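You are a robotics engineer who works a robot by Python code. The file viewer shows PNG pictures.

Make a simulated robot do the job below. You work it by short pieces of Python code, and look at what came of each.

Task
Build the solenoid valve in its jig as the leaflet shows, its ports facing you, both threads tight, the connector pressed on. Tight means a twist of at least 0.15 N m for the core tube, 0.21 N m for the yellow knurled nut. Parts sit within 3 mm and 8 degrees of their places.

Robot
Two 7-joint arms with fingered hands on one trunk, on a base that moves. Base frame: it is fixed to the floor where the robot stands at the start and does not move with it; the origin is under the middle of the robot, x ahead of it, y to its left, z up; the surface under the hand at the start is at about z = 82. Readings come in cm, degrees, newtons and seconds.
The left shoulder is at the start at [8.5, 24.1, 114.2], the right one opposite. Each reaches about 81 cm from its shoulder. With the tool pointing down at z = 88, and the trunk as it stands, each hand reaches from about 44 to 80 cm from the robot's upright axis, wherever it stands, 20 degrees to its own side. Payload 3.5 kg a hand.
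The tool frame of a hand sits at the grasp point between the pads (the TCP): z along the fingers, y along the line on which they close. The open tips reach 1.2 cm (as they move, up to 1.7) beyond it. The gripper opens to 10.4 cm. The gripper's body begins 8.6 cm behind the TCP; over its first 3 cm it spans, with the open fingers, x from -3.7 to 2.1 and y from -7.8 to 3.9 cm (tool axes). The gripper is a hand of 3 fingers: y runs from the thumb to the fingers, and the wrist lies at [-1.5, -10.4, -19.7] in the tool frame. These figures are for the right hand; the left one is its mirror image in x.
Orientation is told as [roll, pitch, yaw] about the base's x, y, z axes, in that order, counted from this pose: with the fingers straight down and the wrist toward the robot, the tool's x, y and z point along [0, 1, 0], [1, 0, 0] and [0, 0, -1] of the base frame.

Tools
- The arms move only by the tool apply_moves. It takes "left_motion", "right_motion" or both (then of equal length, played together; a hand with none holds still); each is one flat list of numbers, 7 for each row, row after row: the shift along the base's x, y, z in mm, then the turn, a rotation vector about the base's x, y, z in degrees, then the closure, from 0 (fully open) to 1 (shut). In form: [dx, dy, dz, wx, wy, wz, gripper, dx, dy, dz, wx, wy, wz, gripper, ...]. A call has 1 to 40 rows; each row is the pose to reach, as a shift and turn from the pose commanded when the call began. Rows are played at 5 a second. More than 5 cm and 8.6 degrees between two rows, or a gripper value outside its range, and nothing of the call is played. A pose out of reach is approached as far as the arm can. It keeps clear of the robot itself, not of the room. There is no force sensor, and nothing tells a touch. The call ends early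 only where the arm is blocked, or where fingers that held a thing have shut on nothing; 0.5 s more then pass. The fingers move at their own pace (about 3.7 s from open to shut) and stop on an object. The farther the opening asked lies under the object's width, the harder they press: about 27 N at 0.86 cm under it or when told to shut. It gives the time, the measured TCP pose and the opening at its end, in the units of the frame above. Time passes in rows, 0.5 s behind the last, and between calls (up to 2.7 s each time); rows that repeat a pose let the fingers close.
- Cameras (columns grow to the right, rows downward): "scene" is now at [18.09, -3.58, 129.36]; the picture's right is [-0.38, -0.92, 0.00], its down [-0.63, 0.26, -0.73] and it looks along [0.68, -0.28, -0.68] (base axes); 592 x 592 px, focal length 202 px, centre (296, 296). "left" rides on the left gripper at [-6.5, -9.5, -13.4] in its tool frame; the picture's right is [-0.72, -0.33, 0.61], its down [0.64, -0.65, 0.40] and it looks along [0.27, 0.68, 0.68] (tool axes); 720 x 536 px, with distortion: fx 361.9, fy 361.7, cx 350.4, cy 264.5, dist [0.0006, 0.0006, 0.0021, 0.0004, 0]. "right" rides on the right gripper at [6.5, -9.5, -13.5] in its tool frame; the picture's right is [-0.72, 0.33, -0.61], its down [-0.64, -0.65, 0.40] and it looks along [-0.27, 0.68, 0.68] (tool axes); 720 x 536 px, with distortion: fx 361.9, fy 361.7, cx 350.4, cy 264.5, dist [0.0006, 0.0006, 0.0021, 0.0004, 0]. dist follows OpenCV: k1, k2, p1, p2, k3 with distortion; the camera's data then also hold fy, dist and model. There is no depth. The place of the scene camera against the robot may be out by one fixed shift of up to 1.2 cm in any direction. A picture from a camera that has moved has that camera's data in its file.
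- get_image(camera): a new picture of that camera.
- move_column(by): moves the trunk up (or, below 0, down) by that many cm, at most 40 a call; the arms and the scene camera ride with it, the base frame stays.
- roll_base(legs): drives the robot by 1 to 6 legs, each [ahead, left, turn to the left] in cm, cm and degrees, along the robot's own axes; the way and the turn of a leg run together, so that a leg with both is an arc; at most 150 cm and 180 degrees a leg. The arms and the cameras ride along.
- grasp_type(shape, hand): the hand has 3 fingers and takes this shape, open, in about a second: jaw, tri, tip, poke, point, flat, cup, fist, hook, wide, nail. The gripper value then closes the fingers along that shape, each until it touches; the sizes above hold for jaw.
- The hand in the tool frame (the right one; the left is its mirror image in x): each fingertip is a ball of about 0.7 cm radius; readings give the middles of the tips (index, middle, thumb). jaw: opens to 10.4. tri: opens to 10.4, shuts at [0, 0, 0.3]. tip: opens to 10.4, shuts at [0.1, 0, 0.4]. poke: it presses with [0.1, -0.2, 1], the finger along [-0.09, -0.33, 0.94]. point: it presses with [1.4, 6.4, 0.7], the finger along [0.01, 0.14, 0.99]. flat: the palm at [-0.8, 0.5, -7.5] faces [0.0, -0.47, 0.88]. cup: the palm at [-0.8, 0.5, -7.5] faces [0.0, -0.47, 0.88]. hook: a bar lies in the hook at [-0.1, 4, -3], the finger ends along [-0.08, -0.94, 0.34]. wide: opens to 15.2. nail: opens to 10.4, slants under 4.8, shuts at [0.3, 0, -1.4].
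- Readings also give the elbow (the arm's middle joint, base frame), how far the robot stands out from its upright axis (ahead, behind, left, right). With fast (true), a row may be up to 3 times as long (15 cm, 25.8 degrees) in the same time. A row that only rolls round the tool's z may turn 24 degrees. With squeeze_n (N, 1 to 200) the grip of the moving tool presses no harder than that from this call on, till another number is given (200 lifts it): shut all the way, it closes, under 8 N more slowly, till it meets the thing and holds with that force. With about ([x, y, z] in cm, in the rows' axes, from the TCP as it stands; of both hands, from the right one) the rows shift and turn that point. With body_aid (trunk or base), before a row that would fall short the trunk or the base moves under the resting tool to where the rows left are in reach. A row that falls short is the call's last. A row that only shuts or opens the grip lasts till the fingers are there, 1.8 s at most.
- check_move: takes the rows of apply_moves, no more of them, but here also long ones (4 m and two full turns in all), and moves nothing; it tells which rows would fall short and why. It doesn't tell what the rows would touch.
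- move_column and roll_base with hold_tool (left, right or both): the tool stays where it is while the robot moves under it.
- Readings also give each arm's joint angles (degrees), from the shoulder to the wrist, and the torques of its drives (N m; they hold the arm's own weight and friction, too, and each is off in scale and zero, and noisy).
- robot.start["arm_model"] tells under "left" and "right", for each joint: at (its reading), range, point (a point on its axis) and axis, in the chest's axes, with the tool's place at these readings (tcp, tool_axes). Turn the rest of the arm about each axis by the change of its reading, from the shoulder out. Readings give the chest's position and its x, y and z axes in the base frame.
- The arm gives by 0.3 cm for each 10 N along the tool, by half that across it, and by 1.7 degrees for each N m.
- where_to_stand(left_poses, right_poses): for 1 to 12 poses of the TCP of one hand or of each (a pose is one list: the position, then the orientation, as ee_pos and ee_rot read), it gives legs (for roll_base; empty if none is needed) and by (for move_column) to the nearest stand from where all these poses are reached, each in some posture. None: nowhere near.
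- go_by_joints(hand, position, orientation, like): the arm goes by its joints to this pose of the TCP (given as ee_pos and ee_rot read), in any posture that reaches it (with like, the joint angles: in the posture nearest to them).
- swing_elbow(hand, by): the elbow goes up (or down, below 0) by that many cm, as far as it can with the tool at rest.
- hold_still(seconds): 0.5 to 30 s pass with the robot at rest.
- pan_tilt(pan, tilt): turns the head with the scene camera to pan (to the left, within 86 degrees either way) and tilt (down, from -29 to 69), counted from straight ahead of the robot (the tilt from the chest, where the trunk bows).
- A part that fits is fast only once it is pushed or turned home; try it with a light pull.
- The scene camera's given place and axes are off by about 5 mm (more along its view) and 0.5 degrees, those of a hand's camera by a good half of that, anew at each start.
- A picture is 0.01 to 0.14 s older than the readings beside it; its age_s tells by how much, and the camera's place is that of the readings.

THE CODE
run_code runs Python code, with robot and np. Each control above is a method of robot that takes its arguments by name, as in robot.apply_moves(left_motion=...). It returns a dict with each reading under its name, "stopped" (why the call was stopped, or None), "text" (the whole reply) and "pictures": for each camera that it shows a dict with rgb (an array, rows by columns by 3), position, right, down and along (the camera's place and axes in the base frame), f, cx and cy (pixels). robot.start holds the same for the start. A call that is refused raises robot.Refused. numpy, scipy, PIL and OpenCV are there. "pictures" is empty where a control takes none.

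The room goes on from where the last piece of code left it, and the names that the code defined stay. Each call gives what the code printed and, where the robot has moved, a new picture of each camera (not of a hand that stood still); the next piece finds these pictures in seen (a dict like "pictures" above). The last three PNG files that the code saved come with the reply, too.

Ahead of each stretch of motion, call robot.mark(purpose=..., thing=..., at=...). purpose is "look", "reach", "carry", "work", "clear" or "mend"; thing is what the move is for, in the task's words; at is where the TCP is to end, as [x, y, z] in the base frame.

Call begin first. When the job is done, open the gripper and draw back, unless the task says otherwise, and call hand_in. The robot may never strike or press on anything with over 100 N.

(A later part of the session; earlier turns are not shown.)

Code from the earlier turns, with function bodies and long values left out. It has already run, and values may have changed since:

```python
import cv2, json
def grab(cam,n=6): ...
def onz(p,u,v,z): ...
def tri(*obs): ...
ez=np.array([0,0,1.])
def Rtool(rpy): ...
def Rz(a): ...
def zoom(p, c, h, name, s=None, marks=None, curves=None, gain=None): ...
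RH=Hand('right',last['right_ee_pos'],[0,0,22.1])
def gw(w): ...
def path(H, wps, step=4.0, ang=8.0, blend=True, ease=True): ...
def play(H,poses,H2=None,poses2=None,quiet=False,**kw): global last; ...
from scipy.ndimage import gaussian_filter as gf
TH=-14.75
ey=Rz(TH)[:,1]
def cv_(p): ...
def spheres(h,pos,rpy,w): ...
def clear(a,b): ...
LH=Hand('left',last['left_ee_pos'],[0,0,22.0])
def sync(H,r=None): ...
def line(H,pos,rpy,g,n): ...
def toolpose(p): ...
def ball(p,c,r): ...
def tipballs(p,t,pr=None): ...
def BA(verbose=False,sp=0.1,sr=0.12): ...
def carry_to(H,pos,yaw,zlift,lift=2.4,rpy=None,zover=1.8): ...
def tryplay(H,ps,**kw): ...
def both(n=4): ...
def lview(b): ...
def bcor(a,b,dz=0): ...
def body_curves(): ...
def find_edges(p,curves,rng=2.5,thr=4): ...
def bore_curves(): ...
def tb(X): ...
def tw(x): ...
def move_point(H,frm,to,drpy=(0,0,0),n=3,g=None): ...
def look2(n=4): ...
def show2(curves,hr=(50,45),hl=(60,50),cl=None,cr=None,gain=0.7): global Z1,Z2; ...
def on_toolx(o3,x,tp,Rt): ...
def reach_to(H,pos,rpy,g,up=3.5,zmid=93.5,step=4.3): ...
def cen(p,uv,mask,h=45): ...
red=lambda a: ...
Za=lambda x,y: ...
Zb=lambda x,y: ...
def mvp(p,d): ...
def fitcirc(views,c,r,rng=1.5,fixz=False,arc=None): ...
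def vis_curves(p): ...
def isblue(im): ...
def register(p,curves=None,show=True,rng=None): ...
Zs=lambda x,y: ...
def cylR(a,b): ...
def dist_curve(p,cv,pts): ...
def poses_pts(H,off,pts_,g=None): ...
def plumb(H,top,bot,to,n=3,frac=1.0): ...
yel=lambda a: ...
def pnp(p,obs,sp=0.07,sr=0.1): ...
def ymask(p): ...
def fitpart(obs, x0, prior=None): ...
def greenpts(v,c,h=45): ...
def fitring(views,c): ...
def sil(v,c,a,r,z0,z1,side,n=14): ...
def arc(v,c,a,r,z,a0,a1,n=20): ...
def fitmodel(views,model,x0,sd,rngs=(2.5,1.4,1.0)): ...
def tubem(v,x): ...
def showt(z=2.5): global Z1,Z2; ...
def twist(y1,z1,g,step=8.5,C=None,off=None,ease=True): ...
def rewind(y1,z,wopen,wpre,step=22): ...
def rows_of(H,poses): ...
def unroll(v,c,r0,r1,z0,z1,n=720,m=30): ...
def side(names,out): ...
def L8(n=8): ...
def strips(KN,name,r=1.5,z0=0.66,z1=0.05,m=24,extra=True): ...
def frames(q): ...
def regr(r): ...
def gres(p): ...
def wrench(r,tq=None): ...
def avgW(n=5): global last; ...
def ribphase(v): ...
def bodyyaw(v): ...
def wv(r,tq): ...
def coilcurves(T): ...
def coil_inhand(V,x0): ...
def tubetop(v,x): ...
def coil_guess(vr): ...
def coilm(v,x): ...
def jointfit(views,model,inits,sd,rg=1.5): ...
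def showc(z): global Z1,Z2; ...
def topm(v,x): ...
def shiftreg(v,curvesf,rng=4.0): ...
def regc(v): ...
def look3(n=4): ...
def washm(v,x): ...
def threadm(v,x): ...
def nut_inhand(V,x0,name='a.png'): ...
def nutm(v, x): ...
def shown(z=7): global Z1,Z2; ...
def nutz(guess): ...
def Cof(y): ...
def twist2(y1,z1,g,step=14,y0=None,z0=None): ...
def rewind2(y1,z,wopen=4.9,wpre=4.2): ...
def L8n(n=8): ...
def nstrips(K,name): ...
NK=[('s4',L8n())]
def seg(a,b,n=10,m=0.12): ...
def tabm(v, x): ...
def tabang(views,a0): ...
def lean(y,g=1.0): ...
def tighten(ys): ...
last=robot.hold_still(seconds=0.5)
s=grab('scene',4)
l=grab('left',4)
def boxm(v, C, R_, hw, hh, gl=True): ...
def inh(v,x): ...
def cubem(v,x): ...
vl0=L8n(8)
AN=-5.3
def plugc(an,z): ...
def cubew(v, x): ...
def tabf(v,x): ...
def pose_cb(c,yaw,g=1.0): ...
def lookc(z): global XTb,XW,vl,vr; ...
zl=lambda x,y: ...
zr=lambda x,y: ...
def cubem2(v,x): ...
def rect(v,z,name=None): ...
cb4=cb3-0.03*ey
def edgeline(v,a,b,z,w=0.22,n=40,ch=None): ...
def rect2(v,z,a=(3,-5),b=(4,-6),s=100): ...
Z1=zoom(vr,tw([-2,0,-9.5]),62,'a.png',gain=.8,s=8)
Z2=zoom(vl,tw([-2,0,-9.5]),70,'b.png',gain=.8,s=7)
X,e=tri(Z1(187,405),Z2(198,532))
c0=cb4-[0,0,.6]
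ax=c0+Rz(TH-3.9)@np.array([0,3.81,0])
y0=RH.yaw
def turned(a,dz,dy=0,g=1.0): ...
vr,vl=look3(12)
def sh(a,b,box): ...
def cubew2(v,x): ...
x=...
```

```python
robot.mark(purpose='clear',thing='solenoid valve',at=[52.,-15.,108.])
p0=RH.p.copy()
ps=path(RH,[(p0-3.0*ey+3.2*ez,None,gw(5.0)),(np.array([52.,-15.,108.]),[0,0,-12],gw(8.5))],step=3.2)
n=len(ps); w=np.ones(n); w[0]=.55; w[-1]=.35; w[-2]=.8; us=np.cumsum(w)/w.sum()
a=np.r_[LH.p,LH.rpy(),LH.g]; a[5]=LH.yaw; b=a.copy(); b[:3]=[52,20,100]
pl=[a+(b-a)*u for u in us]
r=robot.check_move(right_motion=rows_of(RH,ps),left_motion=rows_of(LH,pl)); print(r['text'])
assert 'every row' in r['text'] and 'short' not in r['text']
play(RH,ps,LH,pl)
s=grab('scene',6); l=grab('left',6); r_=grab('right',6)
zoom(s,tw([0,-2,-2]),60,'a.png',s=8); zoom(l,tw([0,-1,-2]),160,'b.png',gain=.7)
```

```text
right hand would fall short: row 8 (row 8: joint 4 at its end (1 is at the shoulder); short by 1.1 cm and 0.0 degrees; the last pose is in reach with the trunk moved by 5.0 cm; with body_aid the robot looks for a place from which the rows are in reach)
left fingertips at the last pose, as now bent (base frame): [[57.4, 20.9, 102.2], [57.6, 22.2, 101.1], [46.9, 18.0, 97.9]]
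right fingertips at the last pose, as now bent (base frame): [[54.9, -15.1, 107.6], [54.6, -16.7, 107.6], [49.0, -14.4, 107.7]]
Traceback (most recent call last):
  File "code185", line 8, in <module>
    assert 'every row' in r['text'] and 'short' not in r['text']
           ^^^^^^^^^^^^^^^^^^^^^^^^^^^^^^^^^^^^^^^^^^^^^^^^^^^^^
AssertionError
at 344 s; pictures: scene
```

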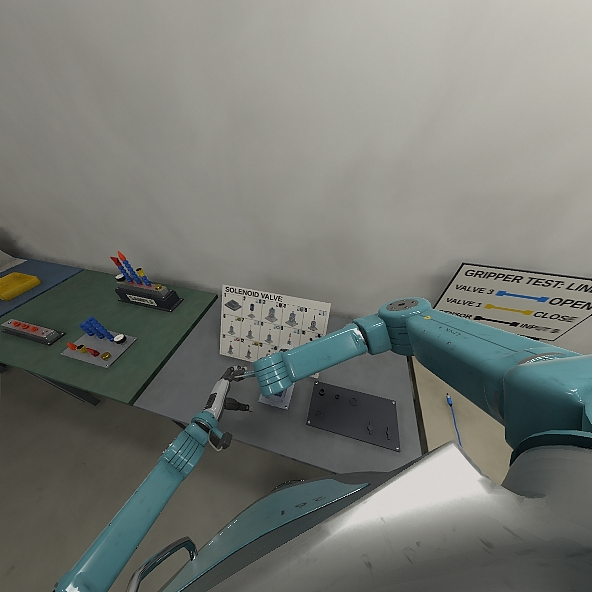

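```python
robot.mark(purpose='clear',thing='solenoid valve',at=[54.,-17.,103.])
ps=path(RH,[(p0-3.0*ey+2.6*ez,None,gw(5.0)),(np.array([54.,-17.,103.]),[0,0,-12],gw(8.5))],step=3.2)
n=len(ps); w=np.ones(n); w[0]=.55; w[-1]=.35; w[-2]=.8; us=np.cumsum(w)/w.sum()
pl=[a+(b-a)*u for u in us]
r=robot.check_move(right_motion=rows_of(RH,ps),left_motion=rows_of(LH,pl)); print(r['text'])
assert 'every row' in r['text'] and 'short' not in r['text']
play(RH,ps,LH,pl)
s=grab('scene',6); l=grab('left',6); r_=grab('right',6)
zoom(s,tw([0,-2,-2]),60,'a.png',s=8); zoom(l,tw([0,-1,-2]),160,'b.png',gain=.7)
```

```text
every row is in reach
left fingertips at the last pose, as now bent (base frame): [[57.4, 20.9, 102.2], [57.6, 22.2, 101.1], [46.9, 18.0, 97.9]]
right fingertips at the last pose, as now bent (base frame): [[56.9, -17.1, 102.6], [56.6, -18.7, 102.6], [51.0, -16.4, 102.7]]
right t 345.9 cmd [ 54.   -17.   103.     0.     0.   -12.     0.18] 
   meas [54.01, -16.84, 103.19] [0.0, 0.1, -12.2] w 8.42 
   tips [[0.63, 4.94, 0.36], [-1.1, 5.01, 0.4], [-0.09, -5.15, 0.26]] 
   q [54.2, 53.8, -107.0, 137.6, 10.6, -101.0, 127.5] tq [6.56, 2.24, 3.02, 2.08, -0.54, -0.39, 0.09] elbow [53.19, -41.52, 130.88]
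left t 345.9 cmd [ 52.  20. 100. -42. -20.  18.   0.] 
   meas [52.0, 19.86, 100.04] [-41.9, -19.9, 17.8] w 10.38 
   tips [[-0.55, 5.8, 0.3], [1.03, 5.94, 0.38], [0.04, -5.92, 0.16]] 
   q [5.3, 40.7, -46.2, 100.2, -4.8, -6.1, 79.9] tq [3.05, 4.57, 4.85, 4.66, -0.03, 0.93, 0.18] elbow [8.96, 37.05, 119.61]
a.png origin 220 317 scale 8
b.png origin 435 163 scale 3
at 346 s; pictures: scene, right, left, a.png, b.png
```

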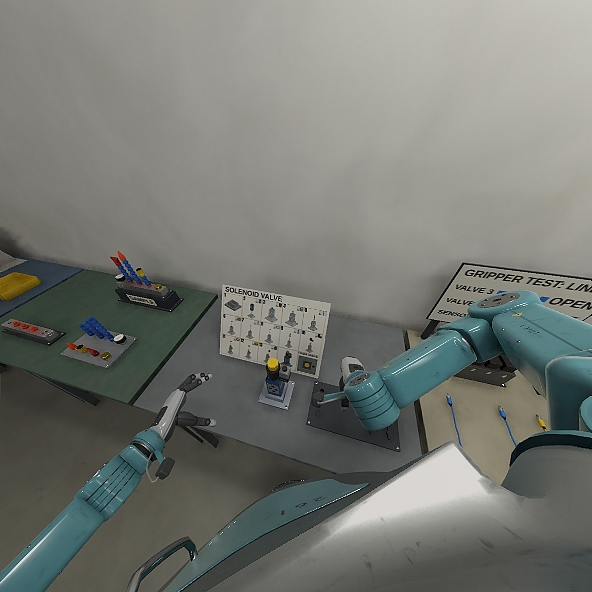

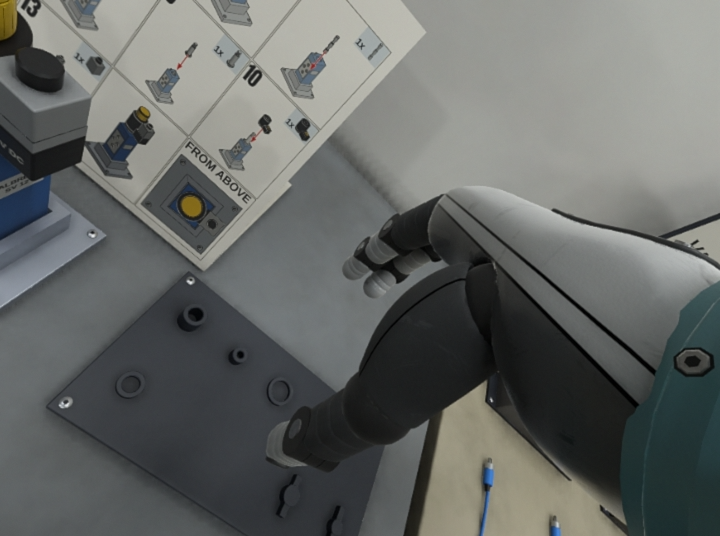

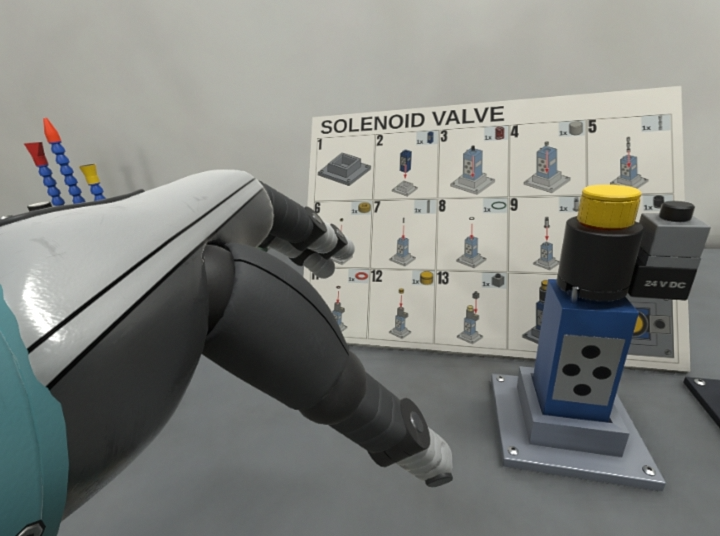

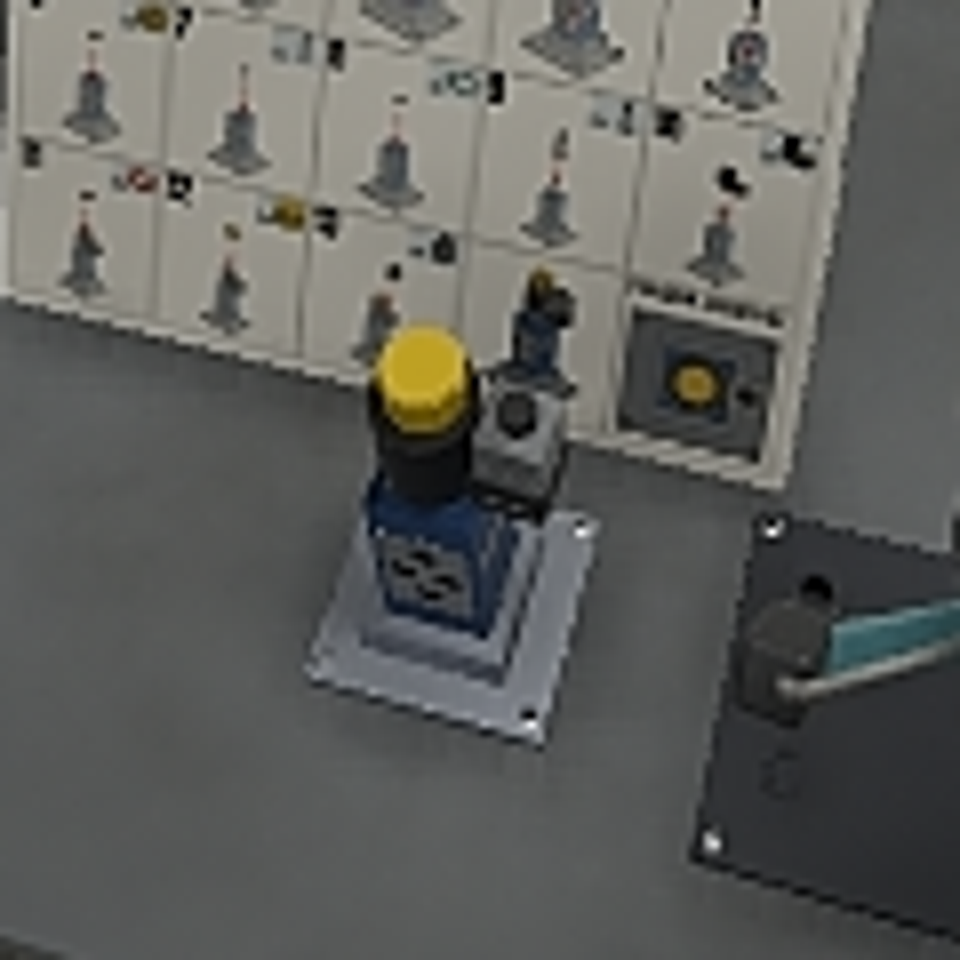

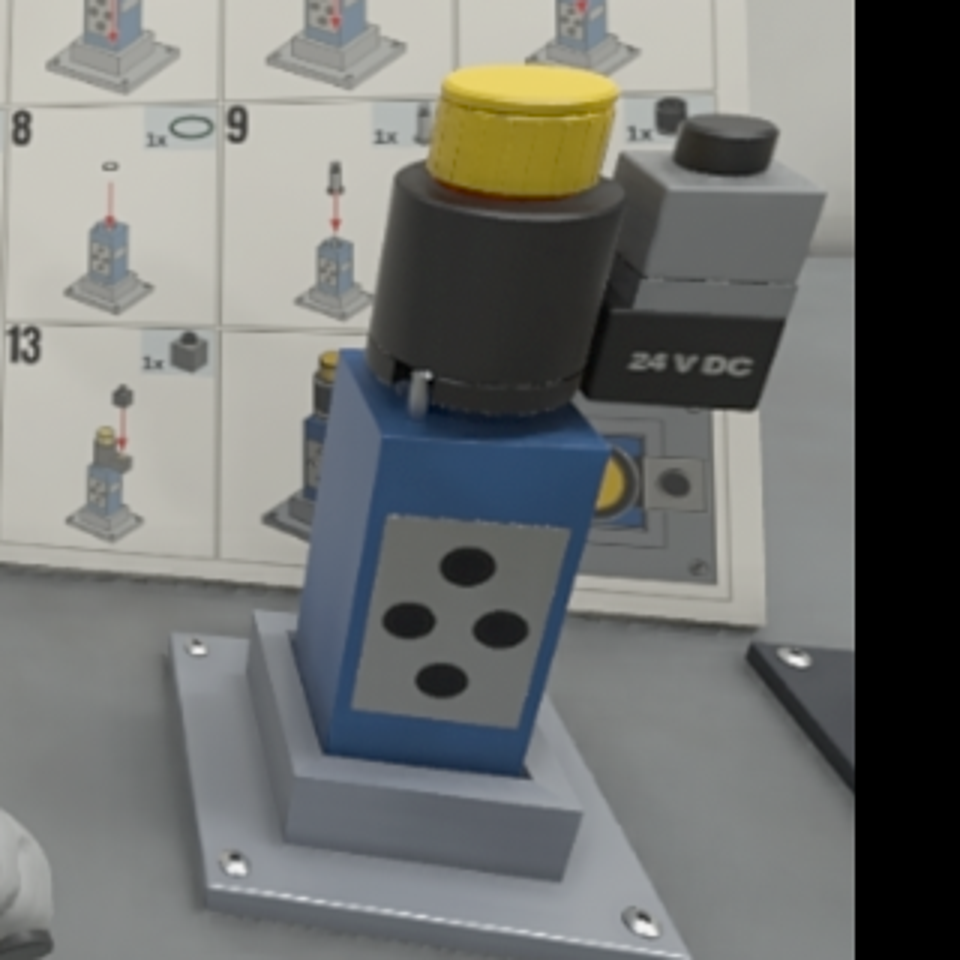

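Request:
hand_in()

```text
Handed in.
```

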